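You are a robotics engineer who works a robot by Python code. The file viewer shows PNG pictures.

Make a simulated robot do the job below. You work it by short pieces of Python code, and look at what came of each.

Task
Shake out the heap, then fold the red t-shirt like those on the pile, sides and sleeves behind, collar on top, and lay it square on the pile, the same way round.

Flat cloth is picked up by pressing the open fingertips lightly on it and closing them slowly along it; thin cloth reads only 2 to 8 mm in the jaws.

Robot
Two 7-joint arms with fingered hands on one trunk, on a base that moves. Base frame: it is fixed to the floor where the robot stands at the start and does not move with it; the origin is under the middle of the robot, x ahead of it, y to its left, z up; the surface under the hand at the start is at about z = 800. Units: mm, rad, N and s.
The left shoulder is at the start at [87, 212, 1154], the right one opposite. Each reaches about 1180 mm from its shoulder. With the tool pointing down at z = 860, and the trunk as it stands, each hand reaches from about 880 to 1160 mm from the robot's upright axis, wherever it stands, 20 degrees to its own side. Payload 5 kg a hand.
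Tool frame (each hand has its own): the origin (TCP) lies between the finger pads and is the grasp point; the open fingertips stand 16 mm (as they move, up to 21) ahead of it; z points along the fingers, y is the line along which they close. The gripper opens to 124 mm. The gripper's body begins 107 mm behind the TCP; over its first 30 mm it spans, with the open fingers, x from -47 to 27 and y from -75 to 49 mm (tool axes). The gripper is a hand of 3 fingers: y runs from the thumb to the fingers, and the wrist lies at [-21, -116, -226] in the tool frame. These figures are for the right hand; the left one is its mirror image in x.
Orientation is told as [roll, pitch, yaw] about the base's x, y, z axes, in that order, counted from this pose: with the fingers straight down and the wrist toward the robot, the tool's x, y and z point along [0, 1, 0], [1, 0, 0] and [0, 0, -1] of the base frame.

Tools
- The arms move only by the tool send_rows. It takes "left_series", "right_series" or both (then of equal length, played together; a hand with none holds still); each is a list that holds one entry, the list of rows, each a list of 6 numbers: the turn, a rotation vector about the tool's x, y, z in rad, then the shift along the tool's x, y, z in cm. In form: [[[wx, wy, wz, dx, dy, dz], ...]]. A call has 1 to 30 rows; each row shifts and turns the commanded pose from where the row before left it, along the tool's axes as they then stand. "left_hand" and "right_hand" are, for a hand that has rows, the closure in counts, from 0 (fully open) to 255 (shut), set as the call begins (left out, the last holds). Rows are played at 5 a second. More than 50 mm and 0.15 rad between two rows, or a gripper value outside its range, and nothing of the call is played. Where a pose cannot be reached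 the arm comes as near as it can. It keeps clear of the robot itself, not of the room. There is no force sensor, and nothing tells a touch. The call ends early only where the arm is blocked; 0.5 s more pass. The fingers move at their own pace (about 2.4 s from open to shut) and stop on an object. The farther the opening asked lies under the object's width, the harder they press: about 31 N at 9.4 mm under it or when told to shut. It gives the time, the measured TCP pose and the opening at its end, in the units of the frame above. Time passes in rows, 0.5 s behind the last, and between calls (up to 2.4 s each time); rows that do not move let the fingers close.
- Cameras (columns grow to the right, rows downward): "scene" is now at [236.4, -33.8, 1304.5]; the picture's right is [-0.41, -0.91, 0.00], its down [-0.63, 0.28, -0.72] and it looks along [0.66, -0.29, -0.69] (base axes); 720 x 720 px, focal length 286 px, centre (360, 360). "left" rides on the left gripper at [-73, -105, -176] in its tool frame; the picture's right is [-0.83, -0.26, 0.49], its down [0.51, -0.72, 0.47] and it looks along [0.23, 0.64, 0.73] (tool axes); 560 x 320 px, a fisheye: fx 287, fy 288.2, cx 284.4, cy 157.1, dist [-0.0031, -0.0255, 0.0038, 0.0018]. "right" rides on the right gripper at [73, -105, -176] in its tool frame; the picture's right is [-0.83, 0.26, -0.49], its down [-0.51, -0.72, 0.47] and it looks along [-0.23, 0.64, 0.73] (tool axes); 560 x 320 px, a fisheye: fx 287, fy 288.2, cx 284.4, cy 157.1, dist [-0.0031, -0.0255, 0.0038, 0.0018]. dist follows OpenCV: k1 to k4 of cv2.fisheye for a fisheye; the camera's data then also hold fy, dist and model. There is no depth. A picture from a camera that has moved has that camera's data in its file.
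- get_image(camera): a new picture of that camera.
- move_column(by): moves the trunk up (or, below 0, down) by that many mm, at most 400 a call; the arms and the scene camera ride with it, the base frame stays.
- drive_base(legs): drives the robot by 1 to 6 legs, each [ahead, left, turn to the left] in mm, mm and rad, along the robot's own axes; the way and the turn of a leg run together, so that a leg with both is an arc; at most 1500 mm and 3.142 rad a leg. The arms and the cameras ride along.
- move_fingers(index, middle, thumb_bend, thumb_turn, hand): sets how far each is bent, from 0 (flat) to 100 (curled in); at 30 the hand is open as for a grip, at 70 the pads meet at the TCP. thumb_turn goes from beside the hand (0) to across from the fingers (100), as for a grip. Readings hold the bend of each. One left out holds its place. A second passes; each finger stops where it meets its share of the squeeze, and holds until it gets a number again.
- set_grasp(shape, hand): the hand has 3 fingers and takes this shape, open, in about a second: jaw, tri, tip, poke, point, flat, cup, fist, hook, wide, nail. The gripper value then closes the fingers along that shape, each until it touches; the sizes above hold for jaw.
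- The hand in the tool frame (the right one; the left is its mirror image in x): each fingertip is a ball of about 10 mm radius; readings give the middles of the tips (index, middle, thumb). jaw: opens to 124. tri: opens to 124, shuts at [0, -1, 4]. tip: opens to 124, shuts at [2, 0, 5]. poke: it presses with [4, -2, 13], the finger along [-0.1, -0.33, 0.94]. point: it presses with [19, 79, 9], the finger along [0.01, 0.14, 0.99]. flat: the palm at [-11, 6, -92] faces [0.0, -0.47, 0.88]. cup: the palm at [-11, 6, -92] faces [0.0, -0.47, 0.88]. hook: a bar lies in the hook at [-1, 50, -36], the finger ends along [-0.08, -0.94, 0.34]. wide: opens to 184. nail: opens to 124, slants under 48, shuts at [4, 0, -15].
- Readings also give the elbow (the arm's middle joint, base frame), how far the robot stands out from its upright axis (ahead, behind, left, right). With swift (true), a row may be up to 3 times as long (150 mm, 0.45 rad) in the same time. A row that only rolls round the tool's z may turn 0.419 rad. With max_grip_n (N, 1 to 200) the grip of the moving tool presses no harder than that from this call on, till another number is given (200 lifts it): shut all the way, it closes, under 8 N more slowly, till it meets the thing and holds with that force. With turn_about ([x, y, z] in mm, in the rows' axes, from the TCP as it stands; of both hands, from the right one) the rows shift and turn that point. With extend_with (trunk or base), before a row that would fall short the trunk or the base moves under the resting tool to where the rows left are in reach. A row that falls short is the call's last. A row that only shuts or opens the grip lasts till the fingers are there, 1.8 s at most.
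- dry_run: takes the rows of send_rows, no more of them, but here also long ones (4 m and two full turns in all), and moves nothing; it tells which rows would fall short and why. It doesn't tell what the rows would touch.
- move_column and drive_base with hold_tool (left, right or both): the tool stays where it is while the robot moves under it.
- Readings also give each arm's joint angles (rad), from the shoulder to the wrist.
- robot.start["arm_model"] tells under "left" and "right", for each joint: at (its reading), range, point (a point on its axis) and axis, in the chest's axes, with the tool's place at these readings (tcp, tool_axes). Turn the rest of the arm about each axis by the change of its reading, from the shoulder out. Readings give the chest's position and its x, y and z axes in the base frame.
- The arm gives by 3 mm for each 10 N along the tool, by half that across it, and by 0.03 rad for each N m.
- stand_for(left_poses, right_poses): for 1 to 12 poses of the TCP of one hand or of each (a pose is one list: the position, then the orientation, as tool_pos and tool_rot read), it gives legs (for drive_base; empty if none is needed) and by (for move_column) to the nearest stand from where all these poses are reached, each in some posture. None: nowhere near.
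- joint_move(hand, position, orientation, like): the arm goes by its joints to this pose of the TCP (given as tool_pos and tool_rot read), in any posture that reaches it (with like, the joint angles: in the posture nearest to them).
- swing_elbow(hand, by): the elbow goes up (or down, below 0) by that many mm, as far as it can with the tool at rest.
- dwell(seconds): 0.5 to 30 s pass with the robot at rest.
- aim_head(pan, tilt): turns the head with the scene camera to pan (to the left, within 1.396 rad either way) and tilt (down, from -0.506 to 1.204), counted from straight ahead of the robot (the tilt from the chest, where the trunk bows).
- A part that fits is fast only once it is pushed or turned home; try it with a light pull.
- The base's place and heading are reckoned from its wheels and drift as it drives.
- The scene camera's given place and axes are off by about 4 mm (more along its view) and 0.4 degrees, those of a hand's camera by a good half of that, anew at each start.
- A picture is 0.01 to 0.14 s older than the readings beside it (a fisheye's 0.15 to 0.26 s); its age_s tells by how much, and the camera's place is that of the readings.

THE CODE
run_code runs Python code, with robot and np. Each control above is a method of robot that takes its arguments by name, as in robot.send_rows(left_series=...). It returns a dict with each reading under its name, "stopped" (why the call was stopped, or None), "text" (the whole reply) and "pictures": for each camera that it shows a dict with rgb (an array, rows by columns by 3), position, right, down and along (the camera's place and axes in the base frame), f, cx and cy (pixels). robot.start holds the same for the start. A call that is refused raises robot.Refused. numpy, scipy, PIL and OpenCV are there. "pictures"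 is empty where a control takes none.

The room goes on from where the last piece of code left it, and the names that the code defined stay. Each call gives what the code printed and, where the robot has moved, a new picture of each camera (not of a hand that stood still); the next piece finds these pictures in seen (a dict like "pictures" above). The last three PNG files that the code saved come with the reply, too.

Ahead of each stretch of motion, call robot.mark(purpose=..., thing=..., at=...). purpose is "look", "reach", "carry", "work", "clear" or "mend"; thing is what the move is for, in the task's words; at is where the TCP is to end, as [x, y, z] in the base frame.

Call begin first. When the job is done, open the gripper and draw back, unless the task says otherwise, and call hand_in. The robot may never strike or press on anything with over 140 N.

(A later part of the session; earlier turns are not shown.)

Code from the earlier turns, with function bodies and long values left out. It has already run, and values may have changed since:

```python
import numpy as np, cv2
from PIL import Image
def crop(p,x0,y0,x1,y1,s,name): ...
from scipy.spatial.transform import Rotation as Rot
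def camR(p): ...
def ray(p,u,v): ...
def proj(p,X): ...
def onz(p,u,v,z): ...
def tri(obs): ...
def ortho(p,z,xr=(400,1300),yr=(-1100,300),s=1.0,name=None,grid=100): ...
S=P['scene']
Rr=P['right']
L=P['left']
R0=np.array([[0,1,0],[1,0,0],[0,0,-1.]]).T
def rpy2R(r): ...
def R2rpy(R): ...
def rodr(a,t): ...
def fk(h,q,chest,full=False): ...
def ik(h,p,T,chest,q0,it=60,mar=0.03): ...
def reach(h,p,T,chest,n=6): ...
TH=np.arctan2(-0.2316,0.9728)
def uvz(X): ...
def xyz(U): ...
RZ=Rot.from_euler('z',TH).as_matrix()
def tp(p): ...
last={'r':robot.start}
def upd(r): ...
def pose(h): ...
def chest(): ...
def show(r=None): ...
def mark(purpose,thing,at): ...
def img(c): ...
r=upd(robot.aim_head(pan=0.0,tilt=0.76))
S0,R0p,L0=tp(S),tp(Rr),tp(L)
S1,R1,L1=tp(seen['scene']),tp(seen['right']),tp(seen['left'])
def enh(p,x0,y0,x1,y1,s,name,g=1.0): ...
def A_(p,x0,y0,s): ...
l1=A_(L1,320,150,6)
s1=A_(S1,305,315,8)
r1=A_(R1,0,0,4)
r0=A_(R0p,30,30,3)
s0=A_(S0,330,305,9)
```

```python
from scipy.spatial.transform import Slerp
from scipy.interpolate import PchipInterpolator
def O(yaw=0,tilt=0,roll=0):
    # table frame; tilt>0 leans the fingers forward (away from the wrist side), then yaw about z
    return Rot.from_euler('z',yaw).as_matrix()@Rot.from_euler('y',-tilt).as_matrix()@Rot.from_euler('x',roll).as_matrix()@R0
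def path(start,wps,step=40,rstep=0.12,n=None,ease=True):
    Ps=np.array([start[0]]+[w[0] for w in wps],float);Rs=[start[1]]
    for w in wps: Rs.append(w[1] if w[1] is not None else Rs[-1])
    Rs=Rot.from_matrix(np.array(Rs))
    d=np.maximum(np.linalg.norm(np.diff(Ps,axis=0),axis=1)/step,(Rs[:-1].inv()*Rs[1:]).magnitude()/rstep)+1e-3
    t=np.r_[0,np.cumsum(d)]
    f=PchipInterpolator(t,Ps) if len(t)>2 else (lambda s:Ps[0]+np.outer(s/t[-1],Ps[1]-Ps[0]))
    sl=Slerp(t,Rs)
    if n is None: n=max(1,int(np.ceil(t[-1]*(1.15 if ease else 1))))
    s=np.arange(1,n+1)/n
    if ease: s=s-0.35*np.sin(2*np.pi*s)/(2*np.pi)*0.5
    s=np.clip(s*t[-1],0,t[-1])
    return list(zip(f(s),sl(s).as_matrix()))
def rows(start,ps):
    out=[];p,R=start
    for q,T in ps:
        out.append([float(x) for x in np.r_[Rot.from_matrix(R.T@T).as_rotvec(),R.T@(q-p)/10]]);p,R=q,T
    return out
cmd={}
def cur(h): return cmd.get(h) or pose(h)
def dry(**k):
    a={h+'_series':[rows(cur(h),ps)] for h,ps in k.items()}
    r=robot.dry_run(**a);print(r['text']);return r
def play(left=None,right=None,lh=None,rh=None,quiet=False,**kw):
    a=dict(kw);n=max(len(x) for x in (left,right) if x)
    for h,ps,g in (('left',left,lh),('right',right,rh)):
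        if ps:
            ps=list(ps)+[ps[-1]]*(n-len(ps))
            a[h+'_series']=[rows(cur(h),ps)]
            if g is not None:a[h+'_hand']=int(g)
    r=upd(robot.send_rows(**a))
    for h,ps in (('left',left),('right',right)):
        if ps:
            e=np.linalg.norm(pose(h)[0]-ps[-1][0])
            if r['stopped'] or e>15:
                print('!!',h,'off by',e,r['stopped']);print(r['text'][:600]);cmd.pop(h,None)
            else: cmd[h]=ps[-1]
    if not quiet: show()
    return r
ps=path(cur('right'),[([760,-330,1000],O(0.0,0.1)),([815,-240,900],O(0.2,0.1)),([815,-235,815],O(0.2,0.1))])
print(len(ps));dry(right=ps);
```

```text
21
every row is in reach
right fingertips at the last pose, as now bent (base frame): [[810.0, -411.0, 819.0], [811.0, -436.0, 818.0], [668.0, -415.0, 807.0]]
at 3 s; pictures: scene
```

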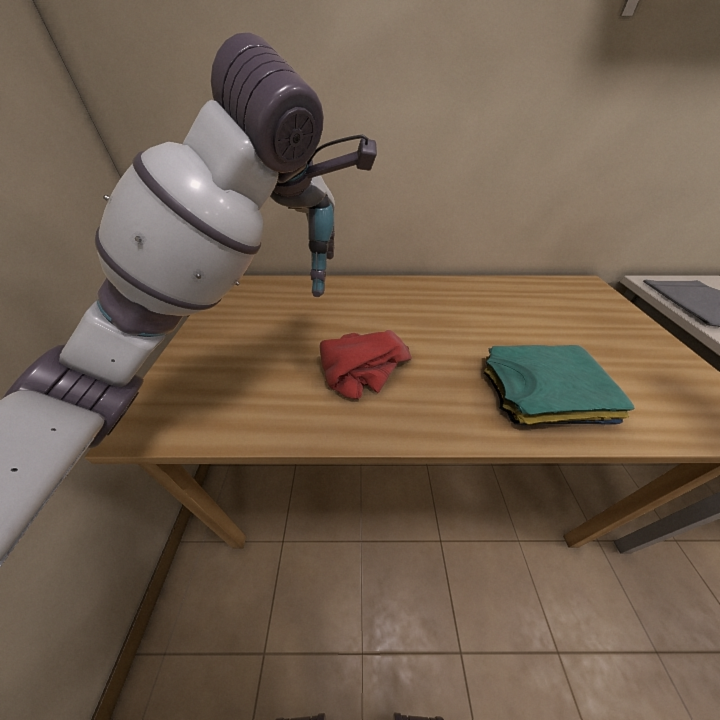

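```python
pr=path(cur('right'),[([740,-400,1020],O(0.0,0.05)),([815,-262,915],O(0.2,0.05))])
pl=path(cur('left'),[([790,190,1040],O(-0.3,0.15))],n=len(pr))
dry(right=pr,left=pl)
mark('reach','red t-shirt',[815,-262,915])
play(right=pr,left=pl,rh=60)
R2=img('right');L2=img('left')
enh(R2,60,60,380,320,3,'a.png',0.6)
```

```text
every row is in reach
left fingertips at the last pose, as now bent (base frame): [[869.0, -42.0, 1047.0], [882.0, -21.0, 1046.0], [752.0, 38.0, 1027.0]]
right fingertips at the last pose, as now bent (base frame): [[804.0, -437.0, 916.0], [804.0, -462.0, 915.0], [661.0, -441.0, 910.0]]
t 7.6 stopped None base [-9.7, -122.9, -0.25] trunk [-346.0, 217.0]
left [ 789.9  189.2 1040.6] [-0.002 -0.152 -0.3  ] w 123.6 elbow [ 349.  481. 1018.] q [1.511, 1.005, -0.534, 1.944, 1.105, -1.382, 0.372]
right [ 815.  -262.3  915.5] [ 0.    -0.05   0.199] w 94.0 elbow [ 446. -636. 1300.] q [-0.545, 2.409, 0.932, 1.906, 1.086, -0.785, 1.227]
at 8 s; pictures: scene, right, left, a.png
```

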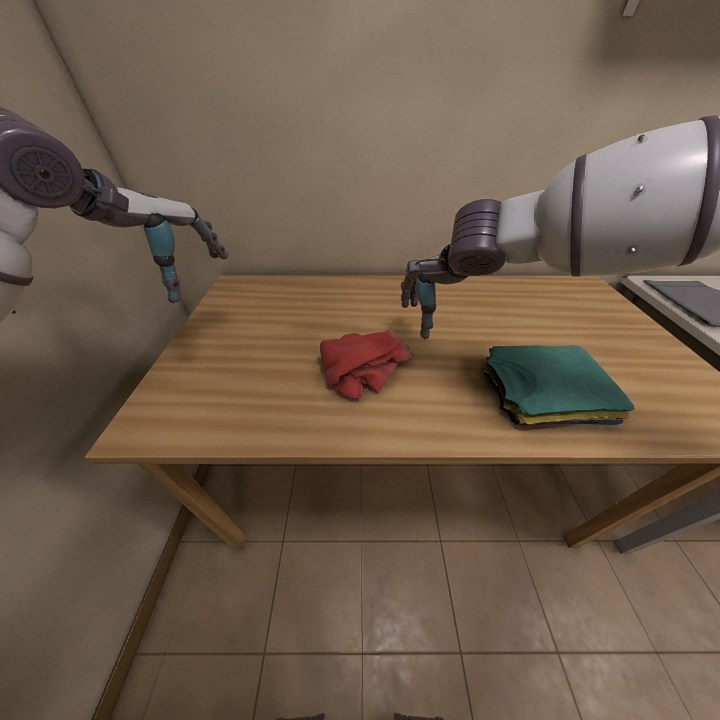

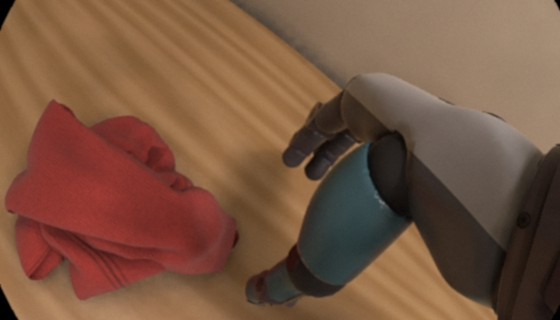

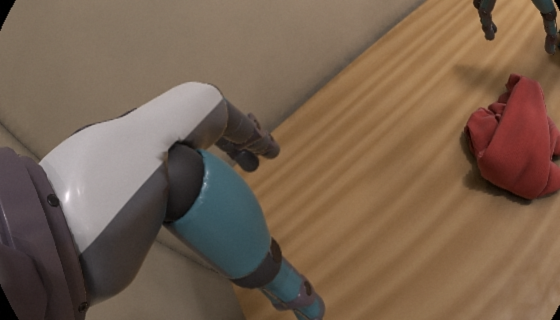

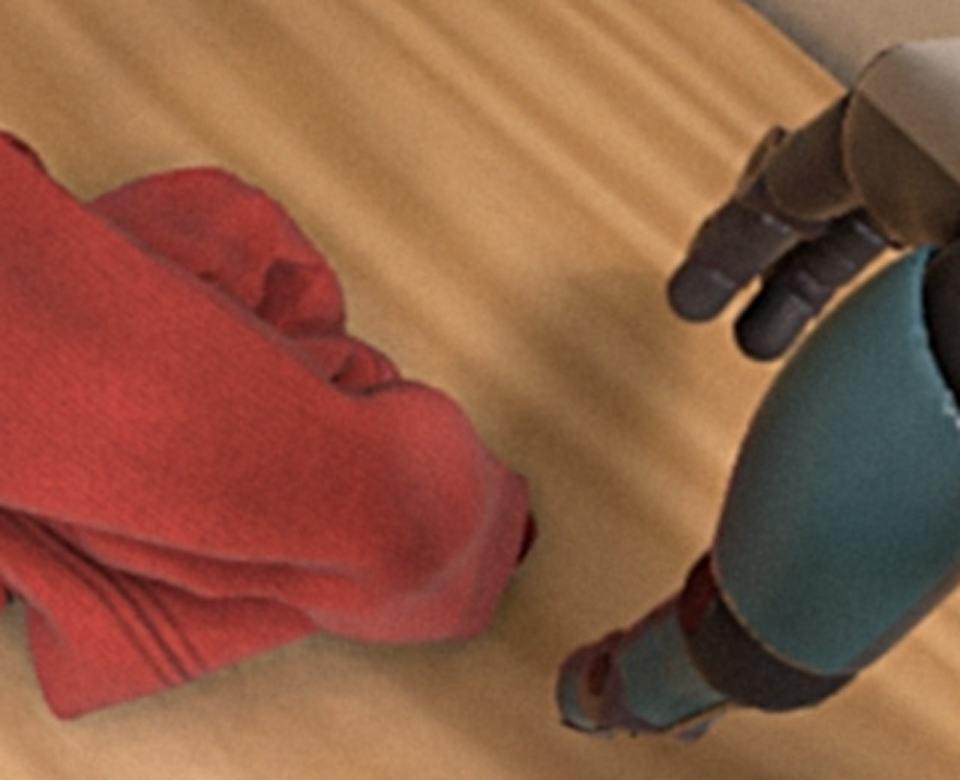

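```python
r2=A_(R2,60,60,3)
print('near corner',tri([r2(482,636),s1(848,355),r1(278,228),r0(365,332)]))
print('far corner',tri([r2(525,478),l1(718,88),r1(316,158),r0(403,266)]))
print('front tip',tri([r2(62,716),l1(800,785),s1(585,622),r1(62,283),r0(153,338)]))
print('seam end',tri([r2(200,670),l1(815,590),s1(665,478)]))
ortho(R2,810,xr=(720,920),yr=(-320,-120),s=4,name='a.png',grid=20);
ortho(R0p,810,xr=(720,920),yr=(-320,-120),s=4,name='b.png',grid=20);
ortho(S1,810,xr=(720,920),yr=(-320,-120),s=4,name='c.png',grid=20);
print(last['r']['right_fingertips'])
```

```text
near corner (array([ 792.2, -261.5,  799.3]), [np.float64(3.8), np.float64(4.4), np.float64(4.0), np.float64(2.9)])
far corner (array([ 849.6, -239.9,  800.6]), [np.float64(4.8), np.float64(3.3), np.float64(1.6), np.float64(1.7)])
front tip (array([ 678.5, -168.6,  799.2]), [np.float64(5.1), np.float64(4.8), np.float64(6.0), np.float64(5.9), np.float64(2.1)])
seam end (array([ 716. , -191.7,  824.7]), [np.float64(5.9), np.float64(6.2), np.float64(2.0)])
[[7.7, 57.3, 4.6], [-14.7, 56.4, 5.3], [0.0, -58.8, 3.9]]
at 8 s; pictures: a.png, b.png, c.png
```

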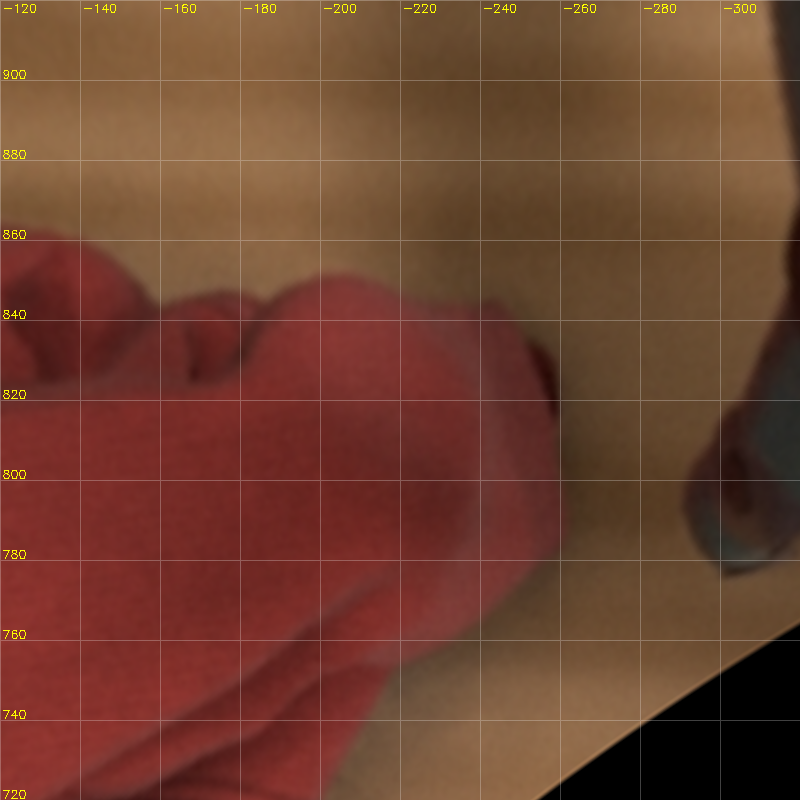

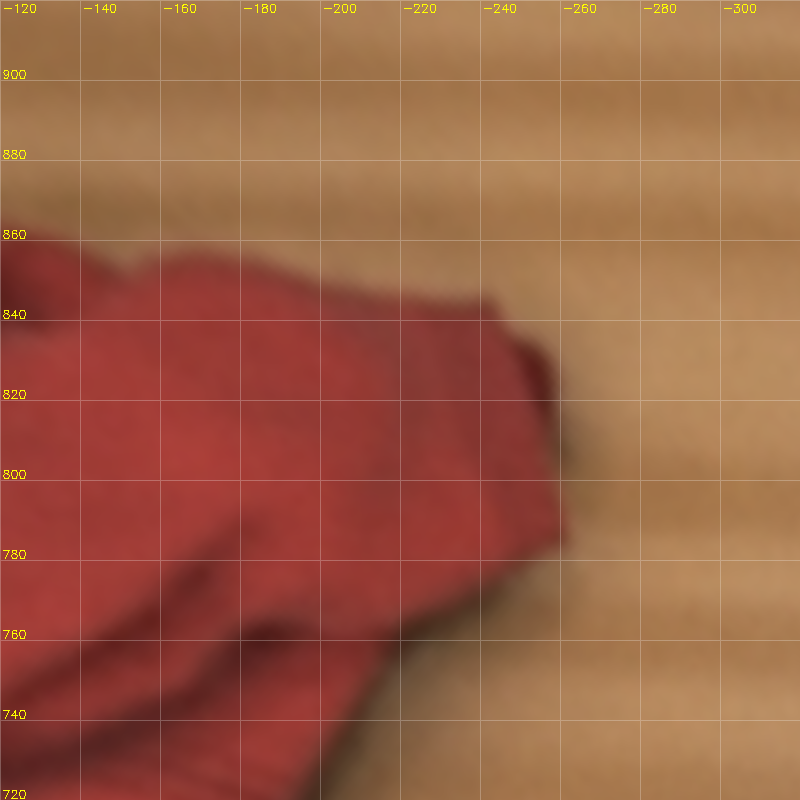

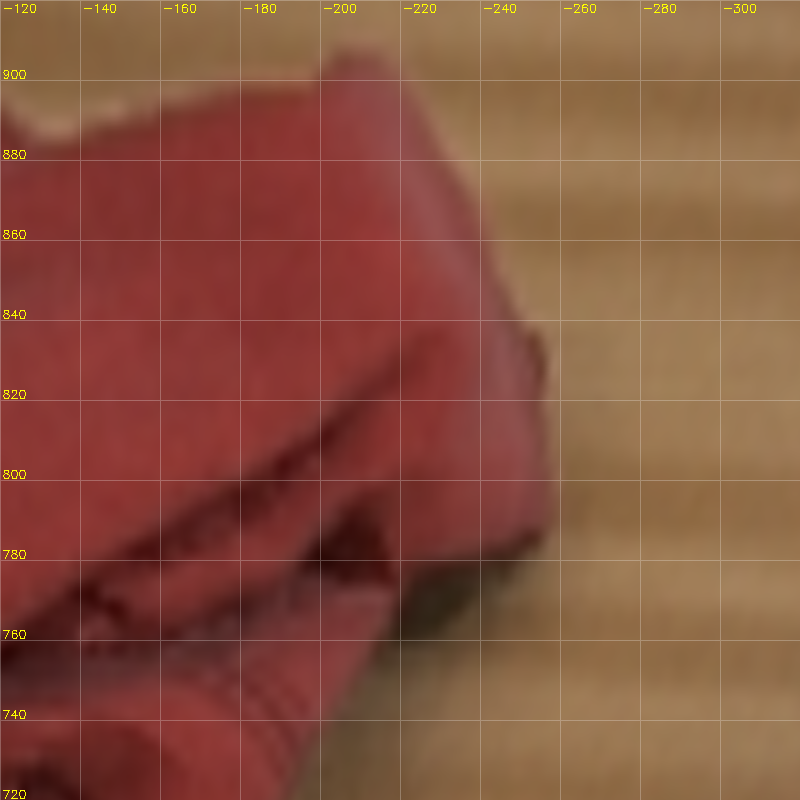

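```python
g=[810,-232,820]
mark('reach','red t-shirt',g)
play(right=path(cur('right'),[([811,-238,865],O(0.3,0.0)),(g,O(0.3,0.0))],step=25),rh=50)
play(right=[cur('right')]*2,rh=255)
print(last['r']['right_fingertips'])
```

```text
t 9.2 stopped None base [-9.7, -123.0, -0.25] trunk [-346.0, 217.0]
left [ 790.1  189.6 1040.5] [-0.002 -0.152 -0.3  ] w 123.6 elbow [ 349.  481. 1019.] q [1.51, 1.005, -0.536, 1.944, 1.105, -1.382, 0.37]
right [ 810.7 -232.1  820.8] [ 0.    -0.002  0.299] w 98.4 elbow [ 482. -617. 1238.] q [-0.733, 2.457, 0.977, 1.843, 0.995, -0.733, 1.189]
t 11.3 stopped None base [-9.7, -122.9, -0.25] trunk [-346.0, 217.0]
left [ 790.2  189.7 1040.3] [-0.002 -0.152 -0.3  ] w 123.6 elbow [ 349.  481. 1019.] q [1.51, 1.005, -0.536, 1.944, 1.105, -1.382, 0.37]
right [ 810.8 -232.1  820.9] [ 0.    -0.003  0.299] w 44.4 elbow [ 482. -617. 1238.] q [-0.733, 2.456, 0.977, 1.843, 0.995, -0.733, 1.189]
[[8.5, 28.4, 5.1], [-14.3, 30.0, 5.5], [0.4, -34.3, 4.0]]
at 11 s; pictures: scene, right
```

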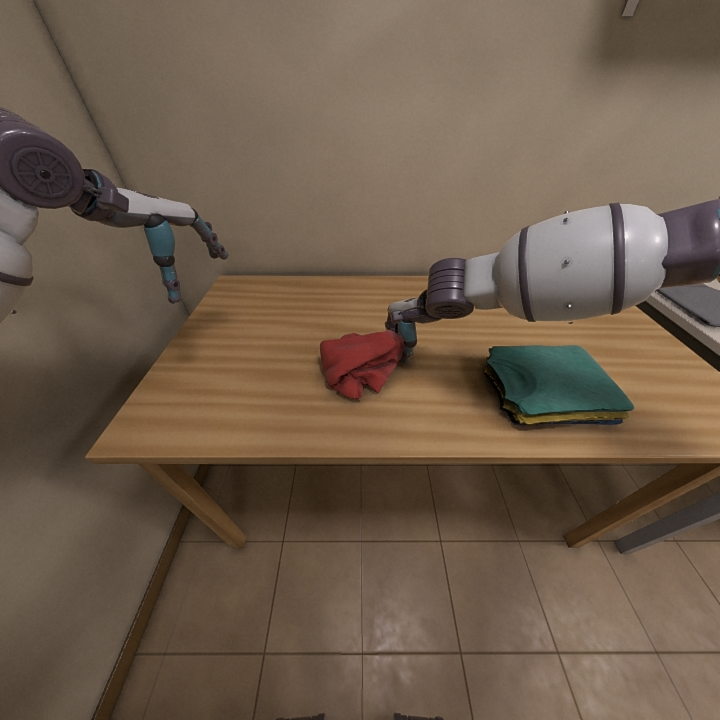

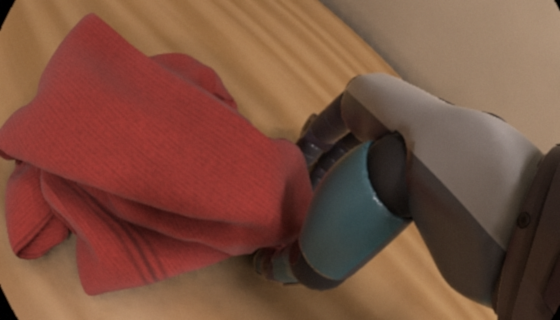

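```python
r=robot.get_image(camera='right');print(r['text']);print(last['r']['text'])
R3=tp(r['pictures']['right']);enh(R3,180,90,400,320,4,'a.png',0.6)
```

```text
taken
time_s: 11.3
left_tool_pos: [812.6, 1.5, 1040.3]
left_tool_rot: [-0.002, -0.152, -0.534]
left_width: 123.6
left_shape: jaw
left_bend: [30.0, 30.0, 30.0, 97.0]
left_fingertips: [[-8.9, 70.4, 3.4], [16.1, 70.2, 4.7], [-0.6, -72.1, 1.6]]
left_joint angles: [1.51, 1.005, -0.536, 1.944, 1.105, -1.382, 0.37]
left_elbow: [451.1, 387.2, 1018.9]
right_tool_pos: [735.0, -413.6, 820.9]
right_tool_rot: [0.0, -0.003, 0.065]
right_width: 44.4
right_shape: jaw
right_bend: [58.0, 57.0, 54.0, 100.0]
right_fingertips: [[8.5, 28.4, 5.1], [-14.3, 30.0, 5.5], [0.4, -34.3, 4.0]]
right_joint angles: [-0.733, 2.456, 0.977, 1.843, 0.995, -0.733, 1.189]
right_elbow: [326.0, -712.0, 1238.0]
right joints allow a turn about the tool's z of: [0.873, -0.349]
trunk travel left (down, up): [-346.0, 217.0]
robot x, y, heading: [-9.7, -122.9, -0.25]
stands out: [870.0, 280.0, 700.0, 590.0]
chest position: [58.1, -139.4, 1165.2]
chest axes: [[0.8166, -0.2027, -0.5404], [0.2409, 0.9705, 0.0], [0.5245, -0.1302, 0.8414]]
head pan, tilt: [0.0, 0.759]
at 14 s; pictures: a.png
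```

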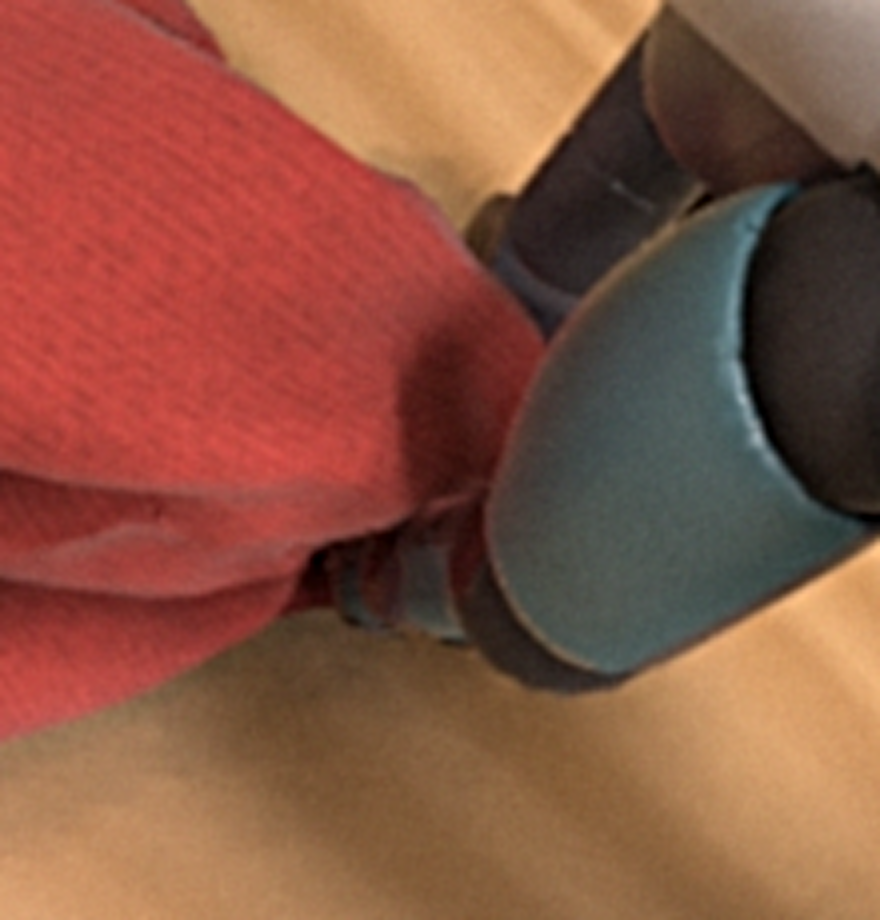

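```python
pr=path(cur('right'),[([805,-215,900],O(0.3,0.0)),([780,-140,1150],O(0.4,0.35)),([740,-130,1480],O(0.6,0.9))],step=42)
print(len(pr));d=dry(right=pr)
if 'every row' in d['text']:
    mark('work','red t-shirt',[740,-130,1480])
    play(right=pr)
    upd(robot.aim_head(pan=0.0,tilt=0.4))
    S2=img('scene');enh(S2,220,100,500,520,2.5,'a.png',0.6)
```

```text
19
every row is in reach
right fingertips at the last pose, as now bent (base frame): [[694.0, -288.0, 1481.0], [700.0, -312.0, 1480.0], [685.0, -301.0, 1468.0]]
t 17.9 stopped None base [-9.7, -122.9, -0.25] trunk [-346.0, 217.0]
left [ 790.5  190.1 1039.9] [-0.002 -0.152 -0.3  ] w 123.6 elbow [ 349.  481. 1018.] q [1.511, 1.005, -0.534, 1.944, 1.105, -1.384, 0.37]
right [ 740.2 -130.1 1480.5] [ 0.003 -0.901  0.594] w 0.0 elbow [ 344. -662. 1408.] q [-0.175, 2.321, 1.422, 1.93, 1.089, -0.595, 1.115]
at 19 s; pictures: scene, right, a.png
```

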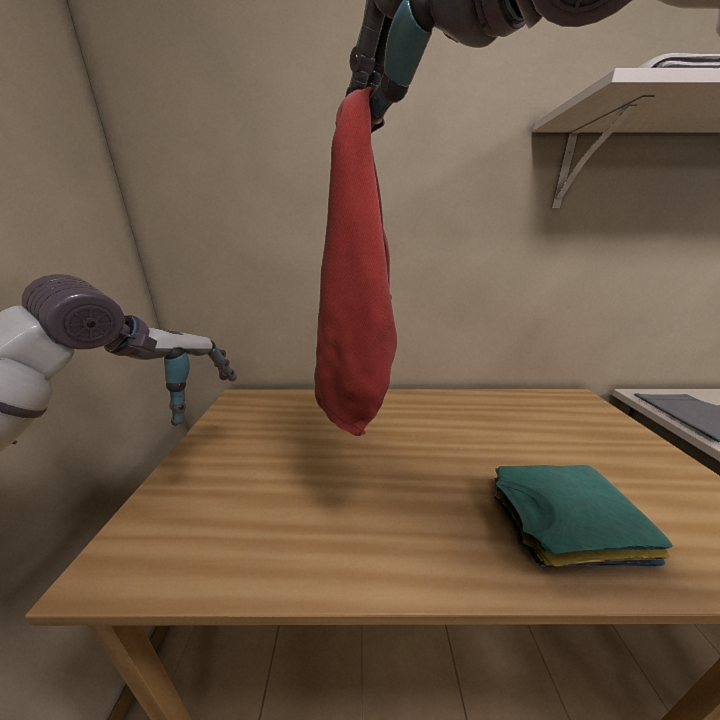

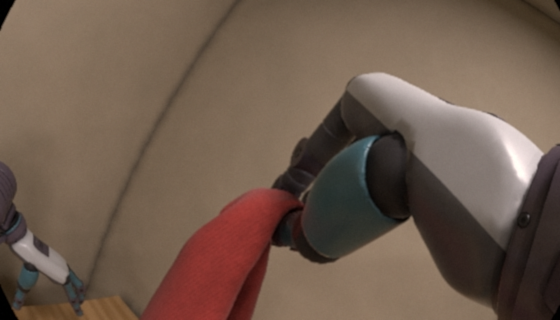

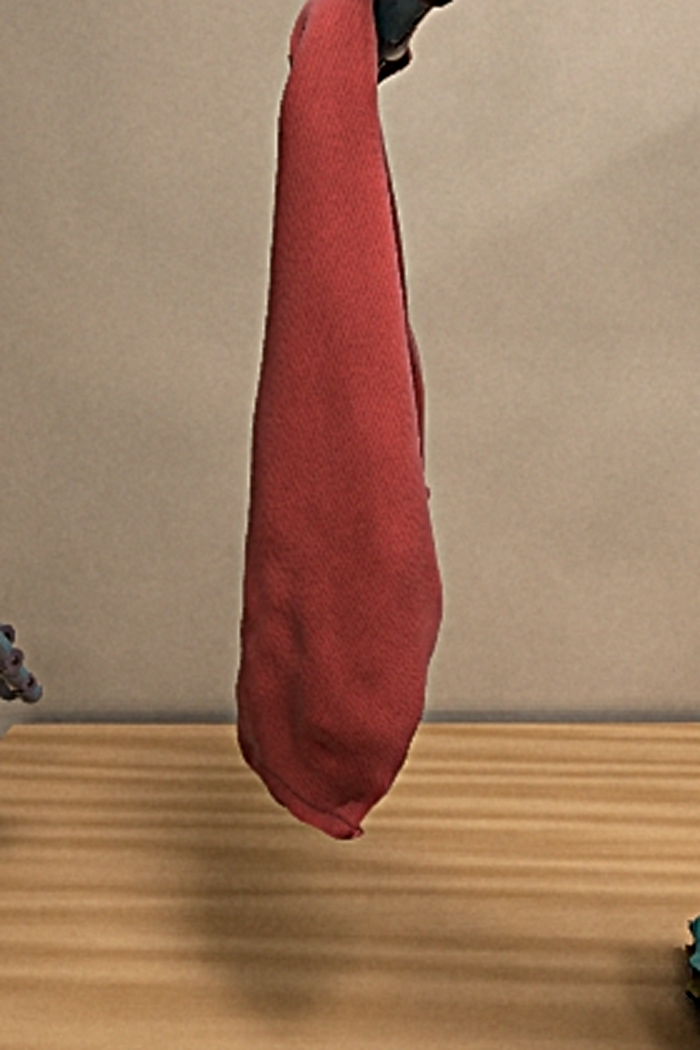

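```python
def onu(p,a,b,u,ax=0):
    d=ray(p,a,b);return p['position']+d*(u-p['position'][ax])/d[ax]
S2=img('scene');L3=img('left');R4=img('right')
for uv in [(360,433),(316,385),(397,345),(391,297),(355,90)]: print(uv,onu(S2,*uv,735).round())
enh(S2,300,280,420,445,6,'a.png',1.0)
enh(S2,310,60,420,300,4.5,'b.png',1.0)
Image.fromarray(cv2.resize(L3['rgb'],None,fx=2,fy=2)).save('c.png')
```

```text
(360, 433) [ 735. -128.  985.]
(316, 385) [ 735.  -48. 1092.]
(397, 345) [ 735. -192. 1169.]
(391, 297) [ 735. -178. 1251.]
(355, 90) [ 735. -122. 1509.]
at 21 s; pictures: a.png, b.png, c.png
```

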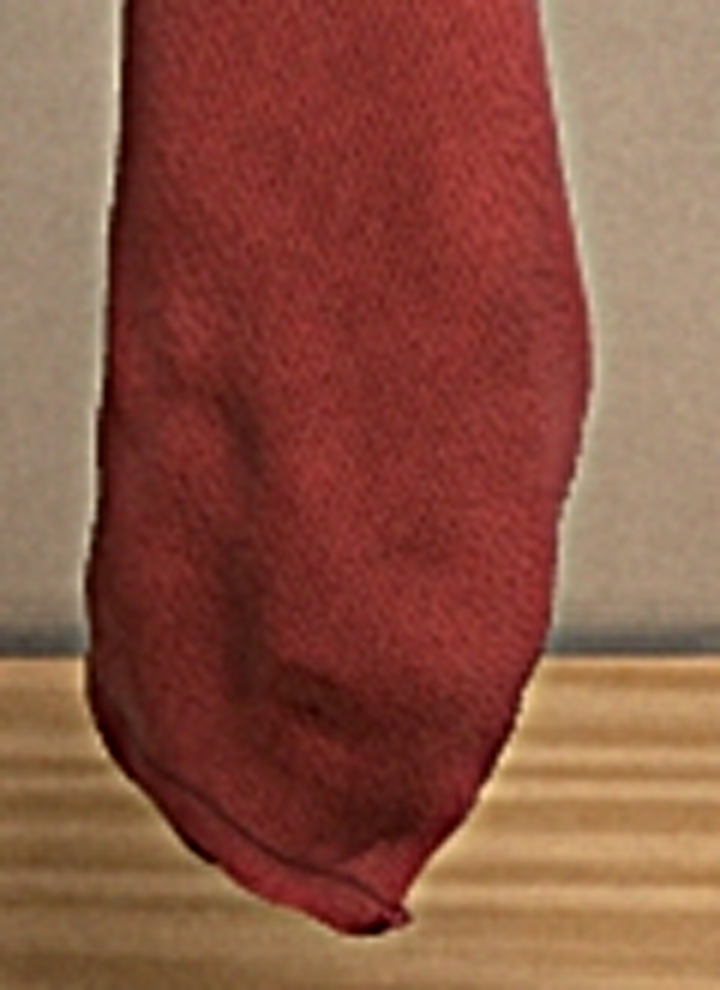

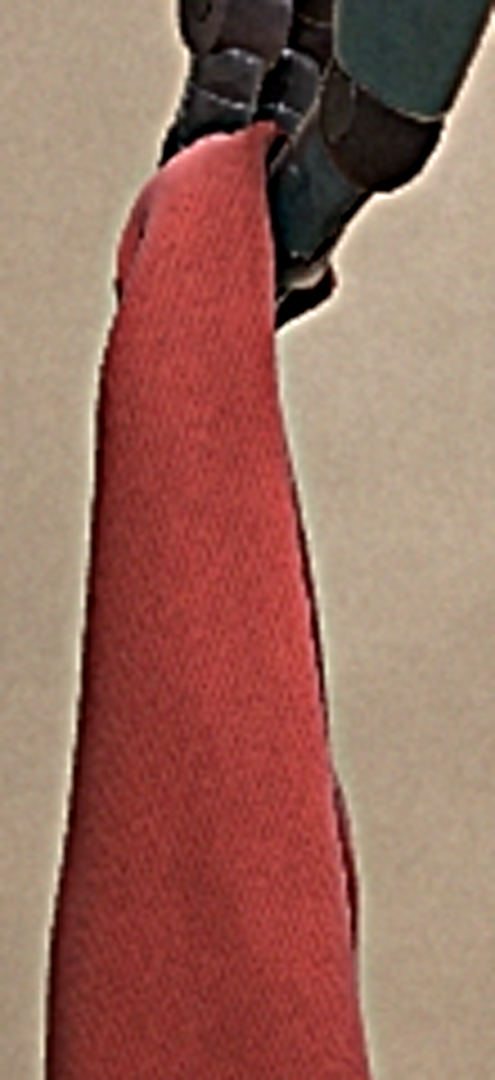

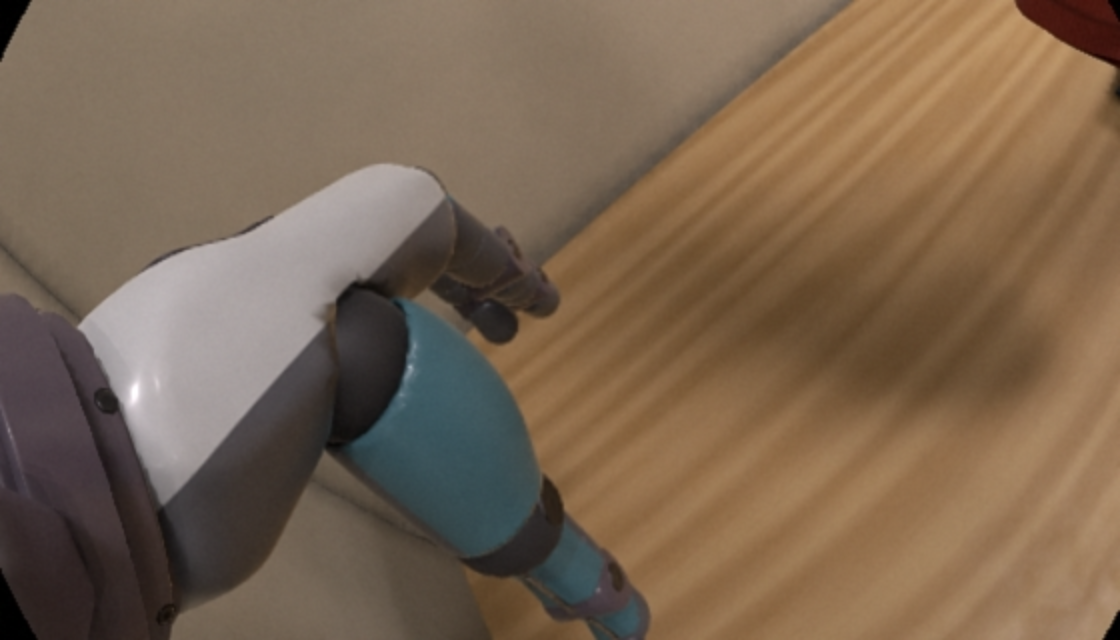

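```python
for yw,tl in [(2.2,0.9),(2.0,0.9),(1.8,0.9)]:
    pr=path(cur('right'),[([720,-130,1480],O(yw,tl))]);print(yw);d=dry(right=pr)
for yw in [-1.3,-1.1]:
    pl=path(cur('left'),[([790,110,1190],O(yw,1.0))]);print(yw);d=dry(left=pl)
    T=O(yw,1.0);print('cam',np.array([790,110,1190])+T@[-73,-105,-176],'wrist',np.array([790,110,1190])+T@[21,-116,-226])
```

```text
2.2
right hand would fall short: row 13, 14, 15, 16 (row 13: joint 2 at its end (1 is at the shoulder); short by 2.0 mm and 0.052 rad; another posture of the arm reaches the last pose; with extend_with the robot looks for a place from which the rows are in reach)
right fingertips at the last pose, as now bent (base frame): [[658.0, -291.0, 1481.0], [684.0, -284.0, 1479.0], [672.0, -299.0, 1468.0]]
2.0
right hand would fall short: row 14 (row 14: joint 2 at its end (1 is at the shoulder); short by 1.0 mm and 0.07 rad; another posture of the arm reaches the last pose; with extend_with the robot looks for a place from which the rows are in reach)
right fingertips at the last pose, as now bent (base frame): [[659.0, -288.0, 1481.0], [685.0, -287.0, 1479.0], [671.0, -299.0, 1468.0]]
1.8
every row is in reach
right fingertips at the last pose, as now bent (base frame): [[660.0, -286.0, 1481.0], [686.0, -291.0, 1479.0], [670.0, -299.0, 1468.0]]
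-1.3
every row is in reach
left fingertips at the last pose, as now bent (base frame): [[786.0, -118.0, 1248.0], [811.0, -118.0, 1247.0], [793.0, -39.0, 1128.0]]
cam [ 664.86829742  287.83882092 1196.73875243] wrist [ 742.59830914  359.25076337 1214.49768689]
-1.1
every row is in reach
left fingertips at the last pose, as now bent (base frame): [[795.0, -119.0, 1247.0], [820.0, -114.0, 1247.0], [785.0, -40.0, 1128.0]]
cam [ 632.03148093  259.43405301 1196.73875243] wrist [ 694.02470469  344.86508048 1214.49768689]
at 21 s; pictures: scene
```

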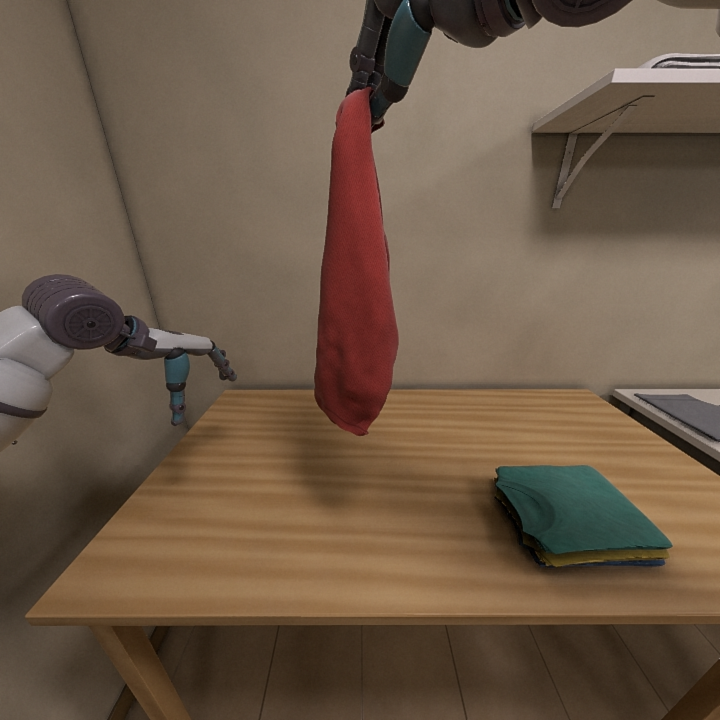

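```python
pr=path(cur('right'),[([720,-130,1480],O(1.75,0.9))],rstep=0.11)
pl=path(cur('left'),[([790,120,1150],O(-1.2,0.9))],n=len(pr))
mark('reach','red t-shirt',[790,120,1150])
play(right=pr,left=pl)
```

```text
t 24.7 stopped None base [-9.8, -122.9, -0.25] trunk [-346.0, 217.0]
left [ 791.5  119.8 1149.6] [ 0.007 -0.902 -1.208] w 123.6 elbow [377. 411. 924.] q [1.323, 0.754, -0.134, 1.667, 2.028, -1.15, -0.752]
right [ 720.9 -129.9 1480.9] [-0.002 -0.906  1.747] w 0.0 elbow [ 507. -575. 1251.] q [-0.82, 2.56, 2.14, 1.293, 2.717, -1.159, -0.799]
at 25 s; pictures: scene, right, left
```

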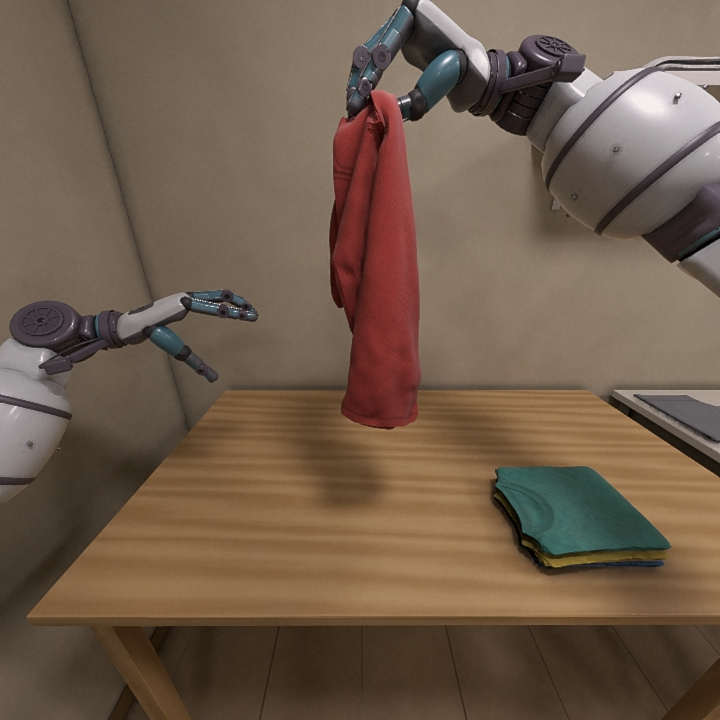

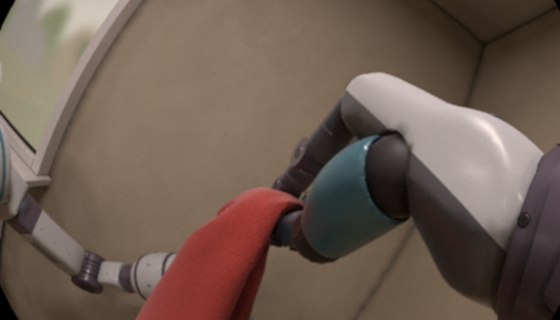

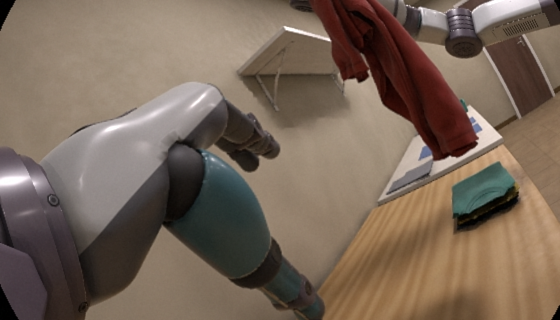

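```python
S3=img('scene');L4=img('left');R4=img('right')
enh(S3,270,60,450,460,2.8,'a.png',0.8)
enh(L4,200,0,560,320,3,'b.png',0.8)
```

```text
at 27 s; pictures: a.png, b.png
```

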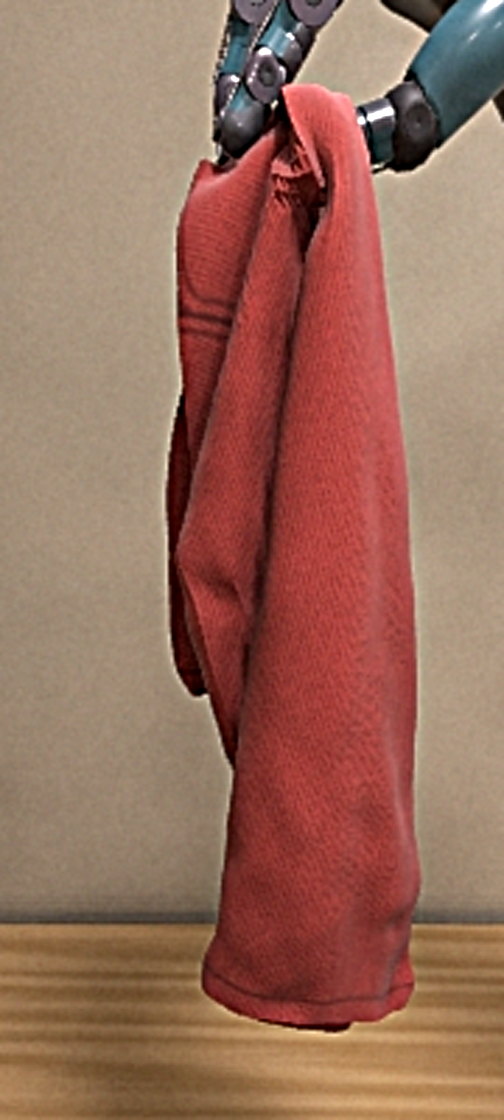

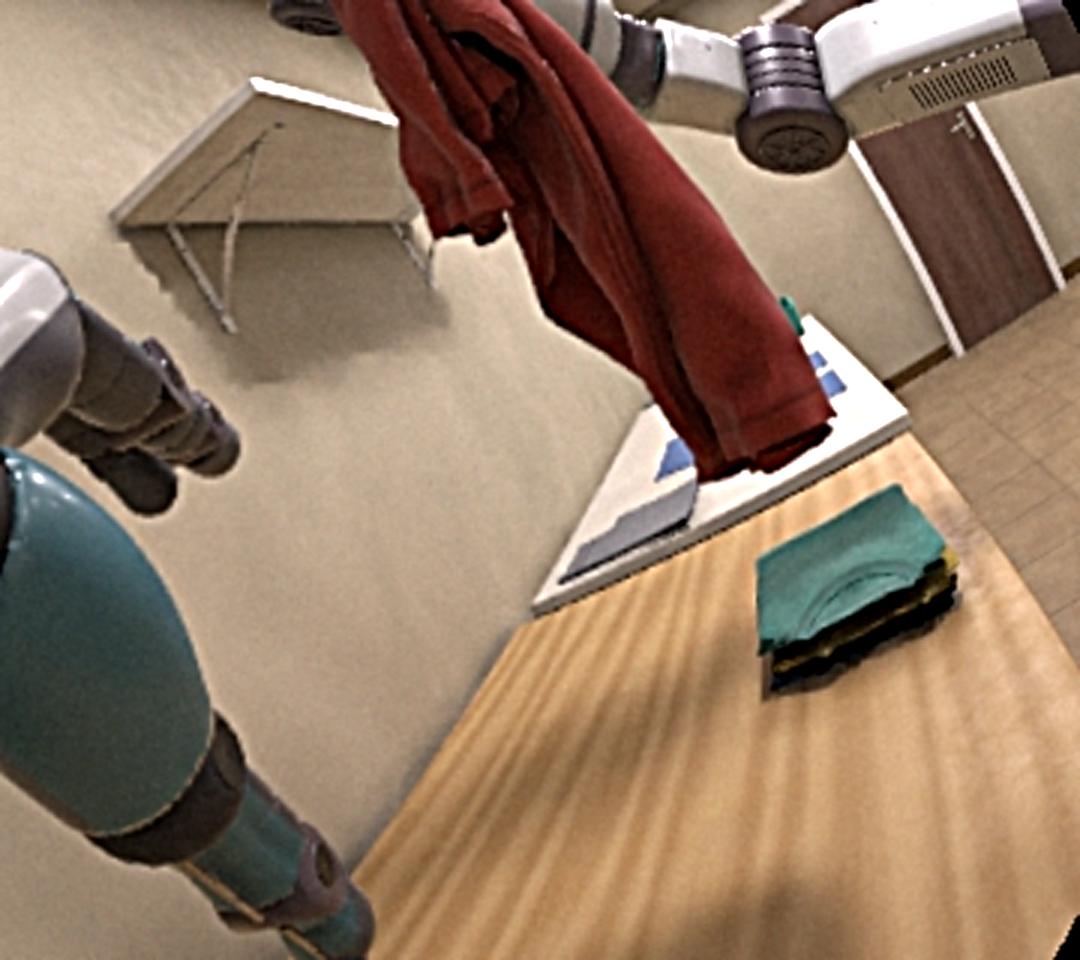

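```python
def view(p,target,f=900,W=700,H=1000,name=None,g=0.6,gain=1.5,up=(0,0,1)):
    z=np.array(target,float)-p['position'];z/=np.linalg.norm(z);x=np.cross(z,up);x/=np.linalg.norm(x);y=np.cross(z,x)
    q=dict(position=p['position'],right=x,down=y,along=z,f=f,cx=W/2,cy=H/2)
    U,V=np.meshgrid(np.arange(W),np.arange(H))
    D=((U-W/2)/f)[...,None]*x+((V-H/2)/f)[...,None]*y+z
    uv=proj(p,p['position']+D*500).astype(np.float32)
    im=cv2.remap(p['rgb'],uv[...,0],uv[...,1],cv2.INTER_CUBIC).astype(np.float32)
    bl=cv2.GaussianBlur(im,(0,0),2.5*f/287)
    im=np.clip((im+g*(im-bl))*gain,0,255).astype(np.uint8);q['rgb']=im
    if name: Image.fromarray(im).save(name)
    return q
V1=view(L4,[720,-130,1180],f=1000,name='a.png',gain=1.9)
enh(S3,315,70,425,320,4.5,'b.png',1.0)
enh(R4,120,120,360,320,4,'c.png',0.8)
```

```text
at 27 s; pictures: a.png, b.png, c.png
```

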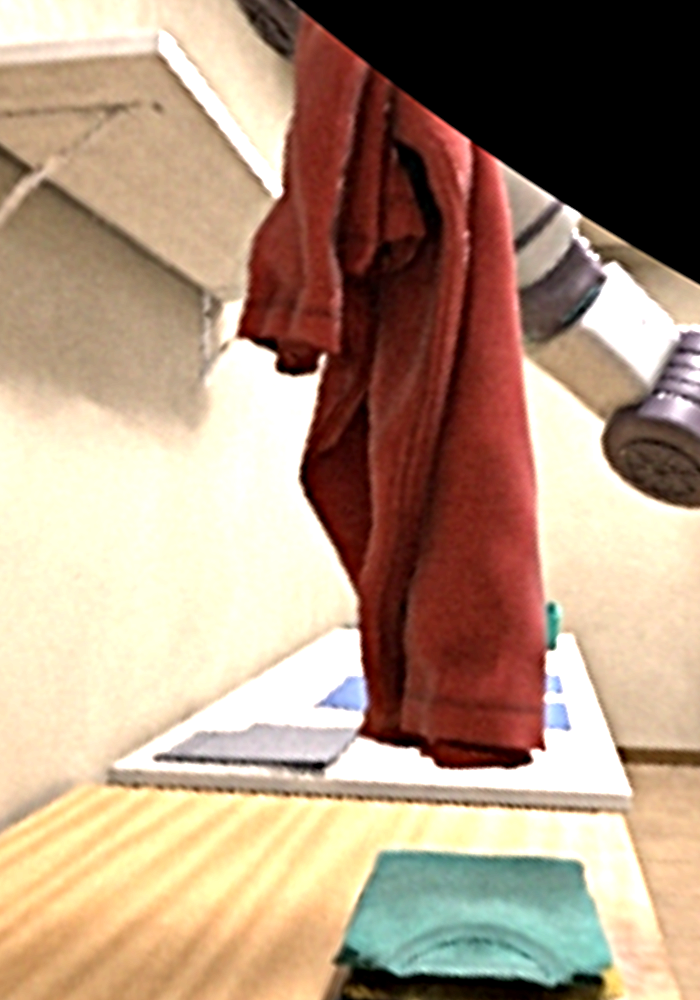

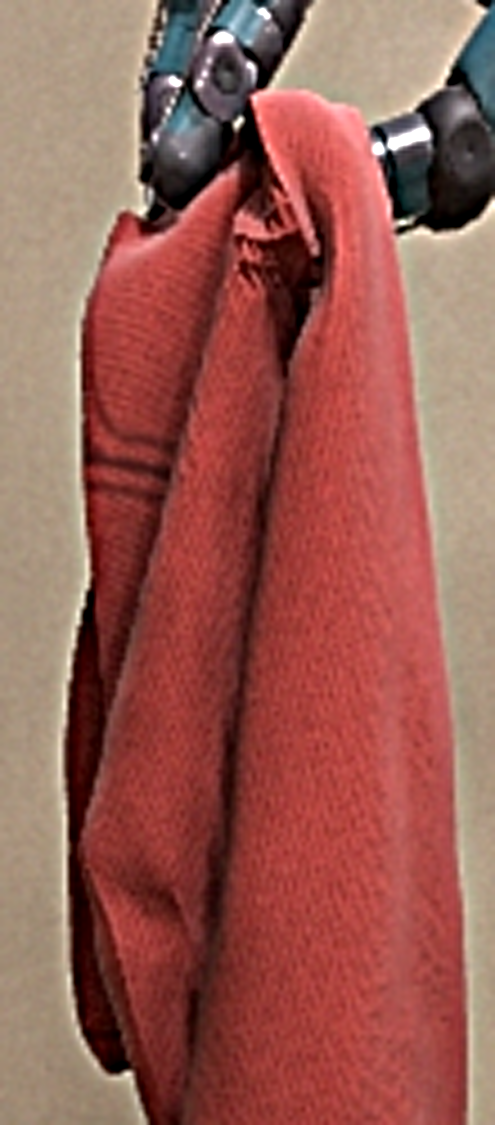

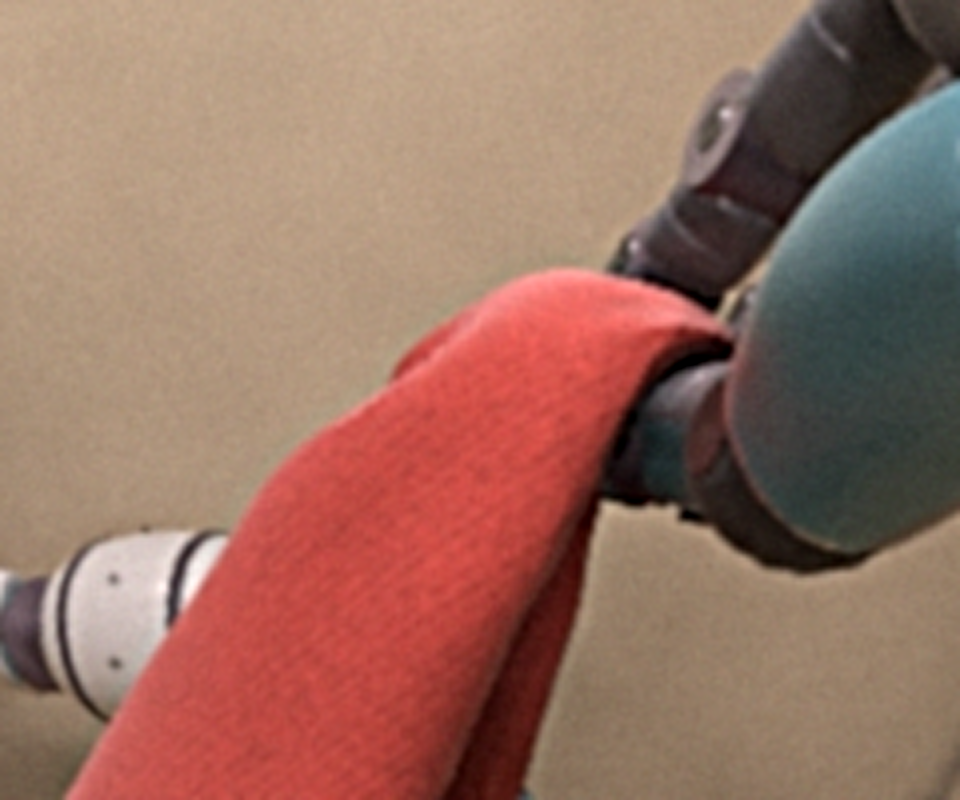

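```python
s3=A_(S3,270,60,2.8)
print('sleeve low',tri([s3(198,694),(V1,298,372)]))
print('bulge',tri([s3(178,560),(V1,465,240)]))
print('hem near-left',tri([s3(203,990),(V1,405,735)]))
print('hem low',tri([s3(335,1030),(V1,470,768)]))
for uv in [(240,337),(338,350),(260,225),(380,272),(405,150),(435,230),(302,475),(362,738),(545,748)]: print(uv,onu(V1,*uv,-110,1).round())
V2=view(L4,[740,-110,1260],f=1800,W=900,H=900,name='a.png',gain=2.4,g=1.0)
V3=view(L4,[720,-130,1060],f=1800,W=900,H=900,name='b.png',gain=2.4,g=1.0)
```

```text
sleeve low (array([ 735.7,  -96.8, 1233.1]), [np.float64(3.7), np.float64(3.7)])
bulge (array([ 671.3,  -97. , 1296.9]), [np.float64(18.4), np.float64(18.4)])
hem near-left (array([ 687. ,  -99.2, 1079.7]), [np.float64(11.9), np.float64(11.9)])
hem low (array([ 669.9, -177.4, 1054. ]), [np.float64(4.9), np.float64(4.9)])
(240, 337) [ 762. -110. 1246.]
(338, 350) [ 721. -110. 1240.]
(260, 225) [ 754. -110. 1291.]
(380, 272) [ 705. -110. 1270.]
(405, 150) [ 695. -110. 1318.]
(435, 230) [ 683. -110. 1286.]
(302, 475) [ 736. -110. 1190.]
(362, 738) [ 712. -110. 1086.]
(545, 748) [ 641. -110. 1085.]
at 27 s; pictures: a.png, b.png
```

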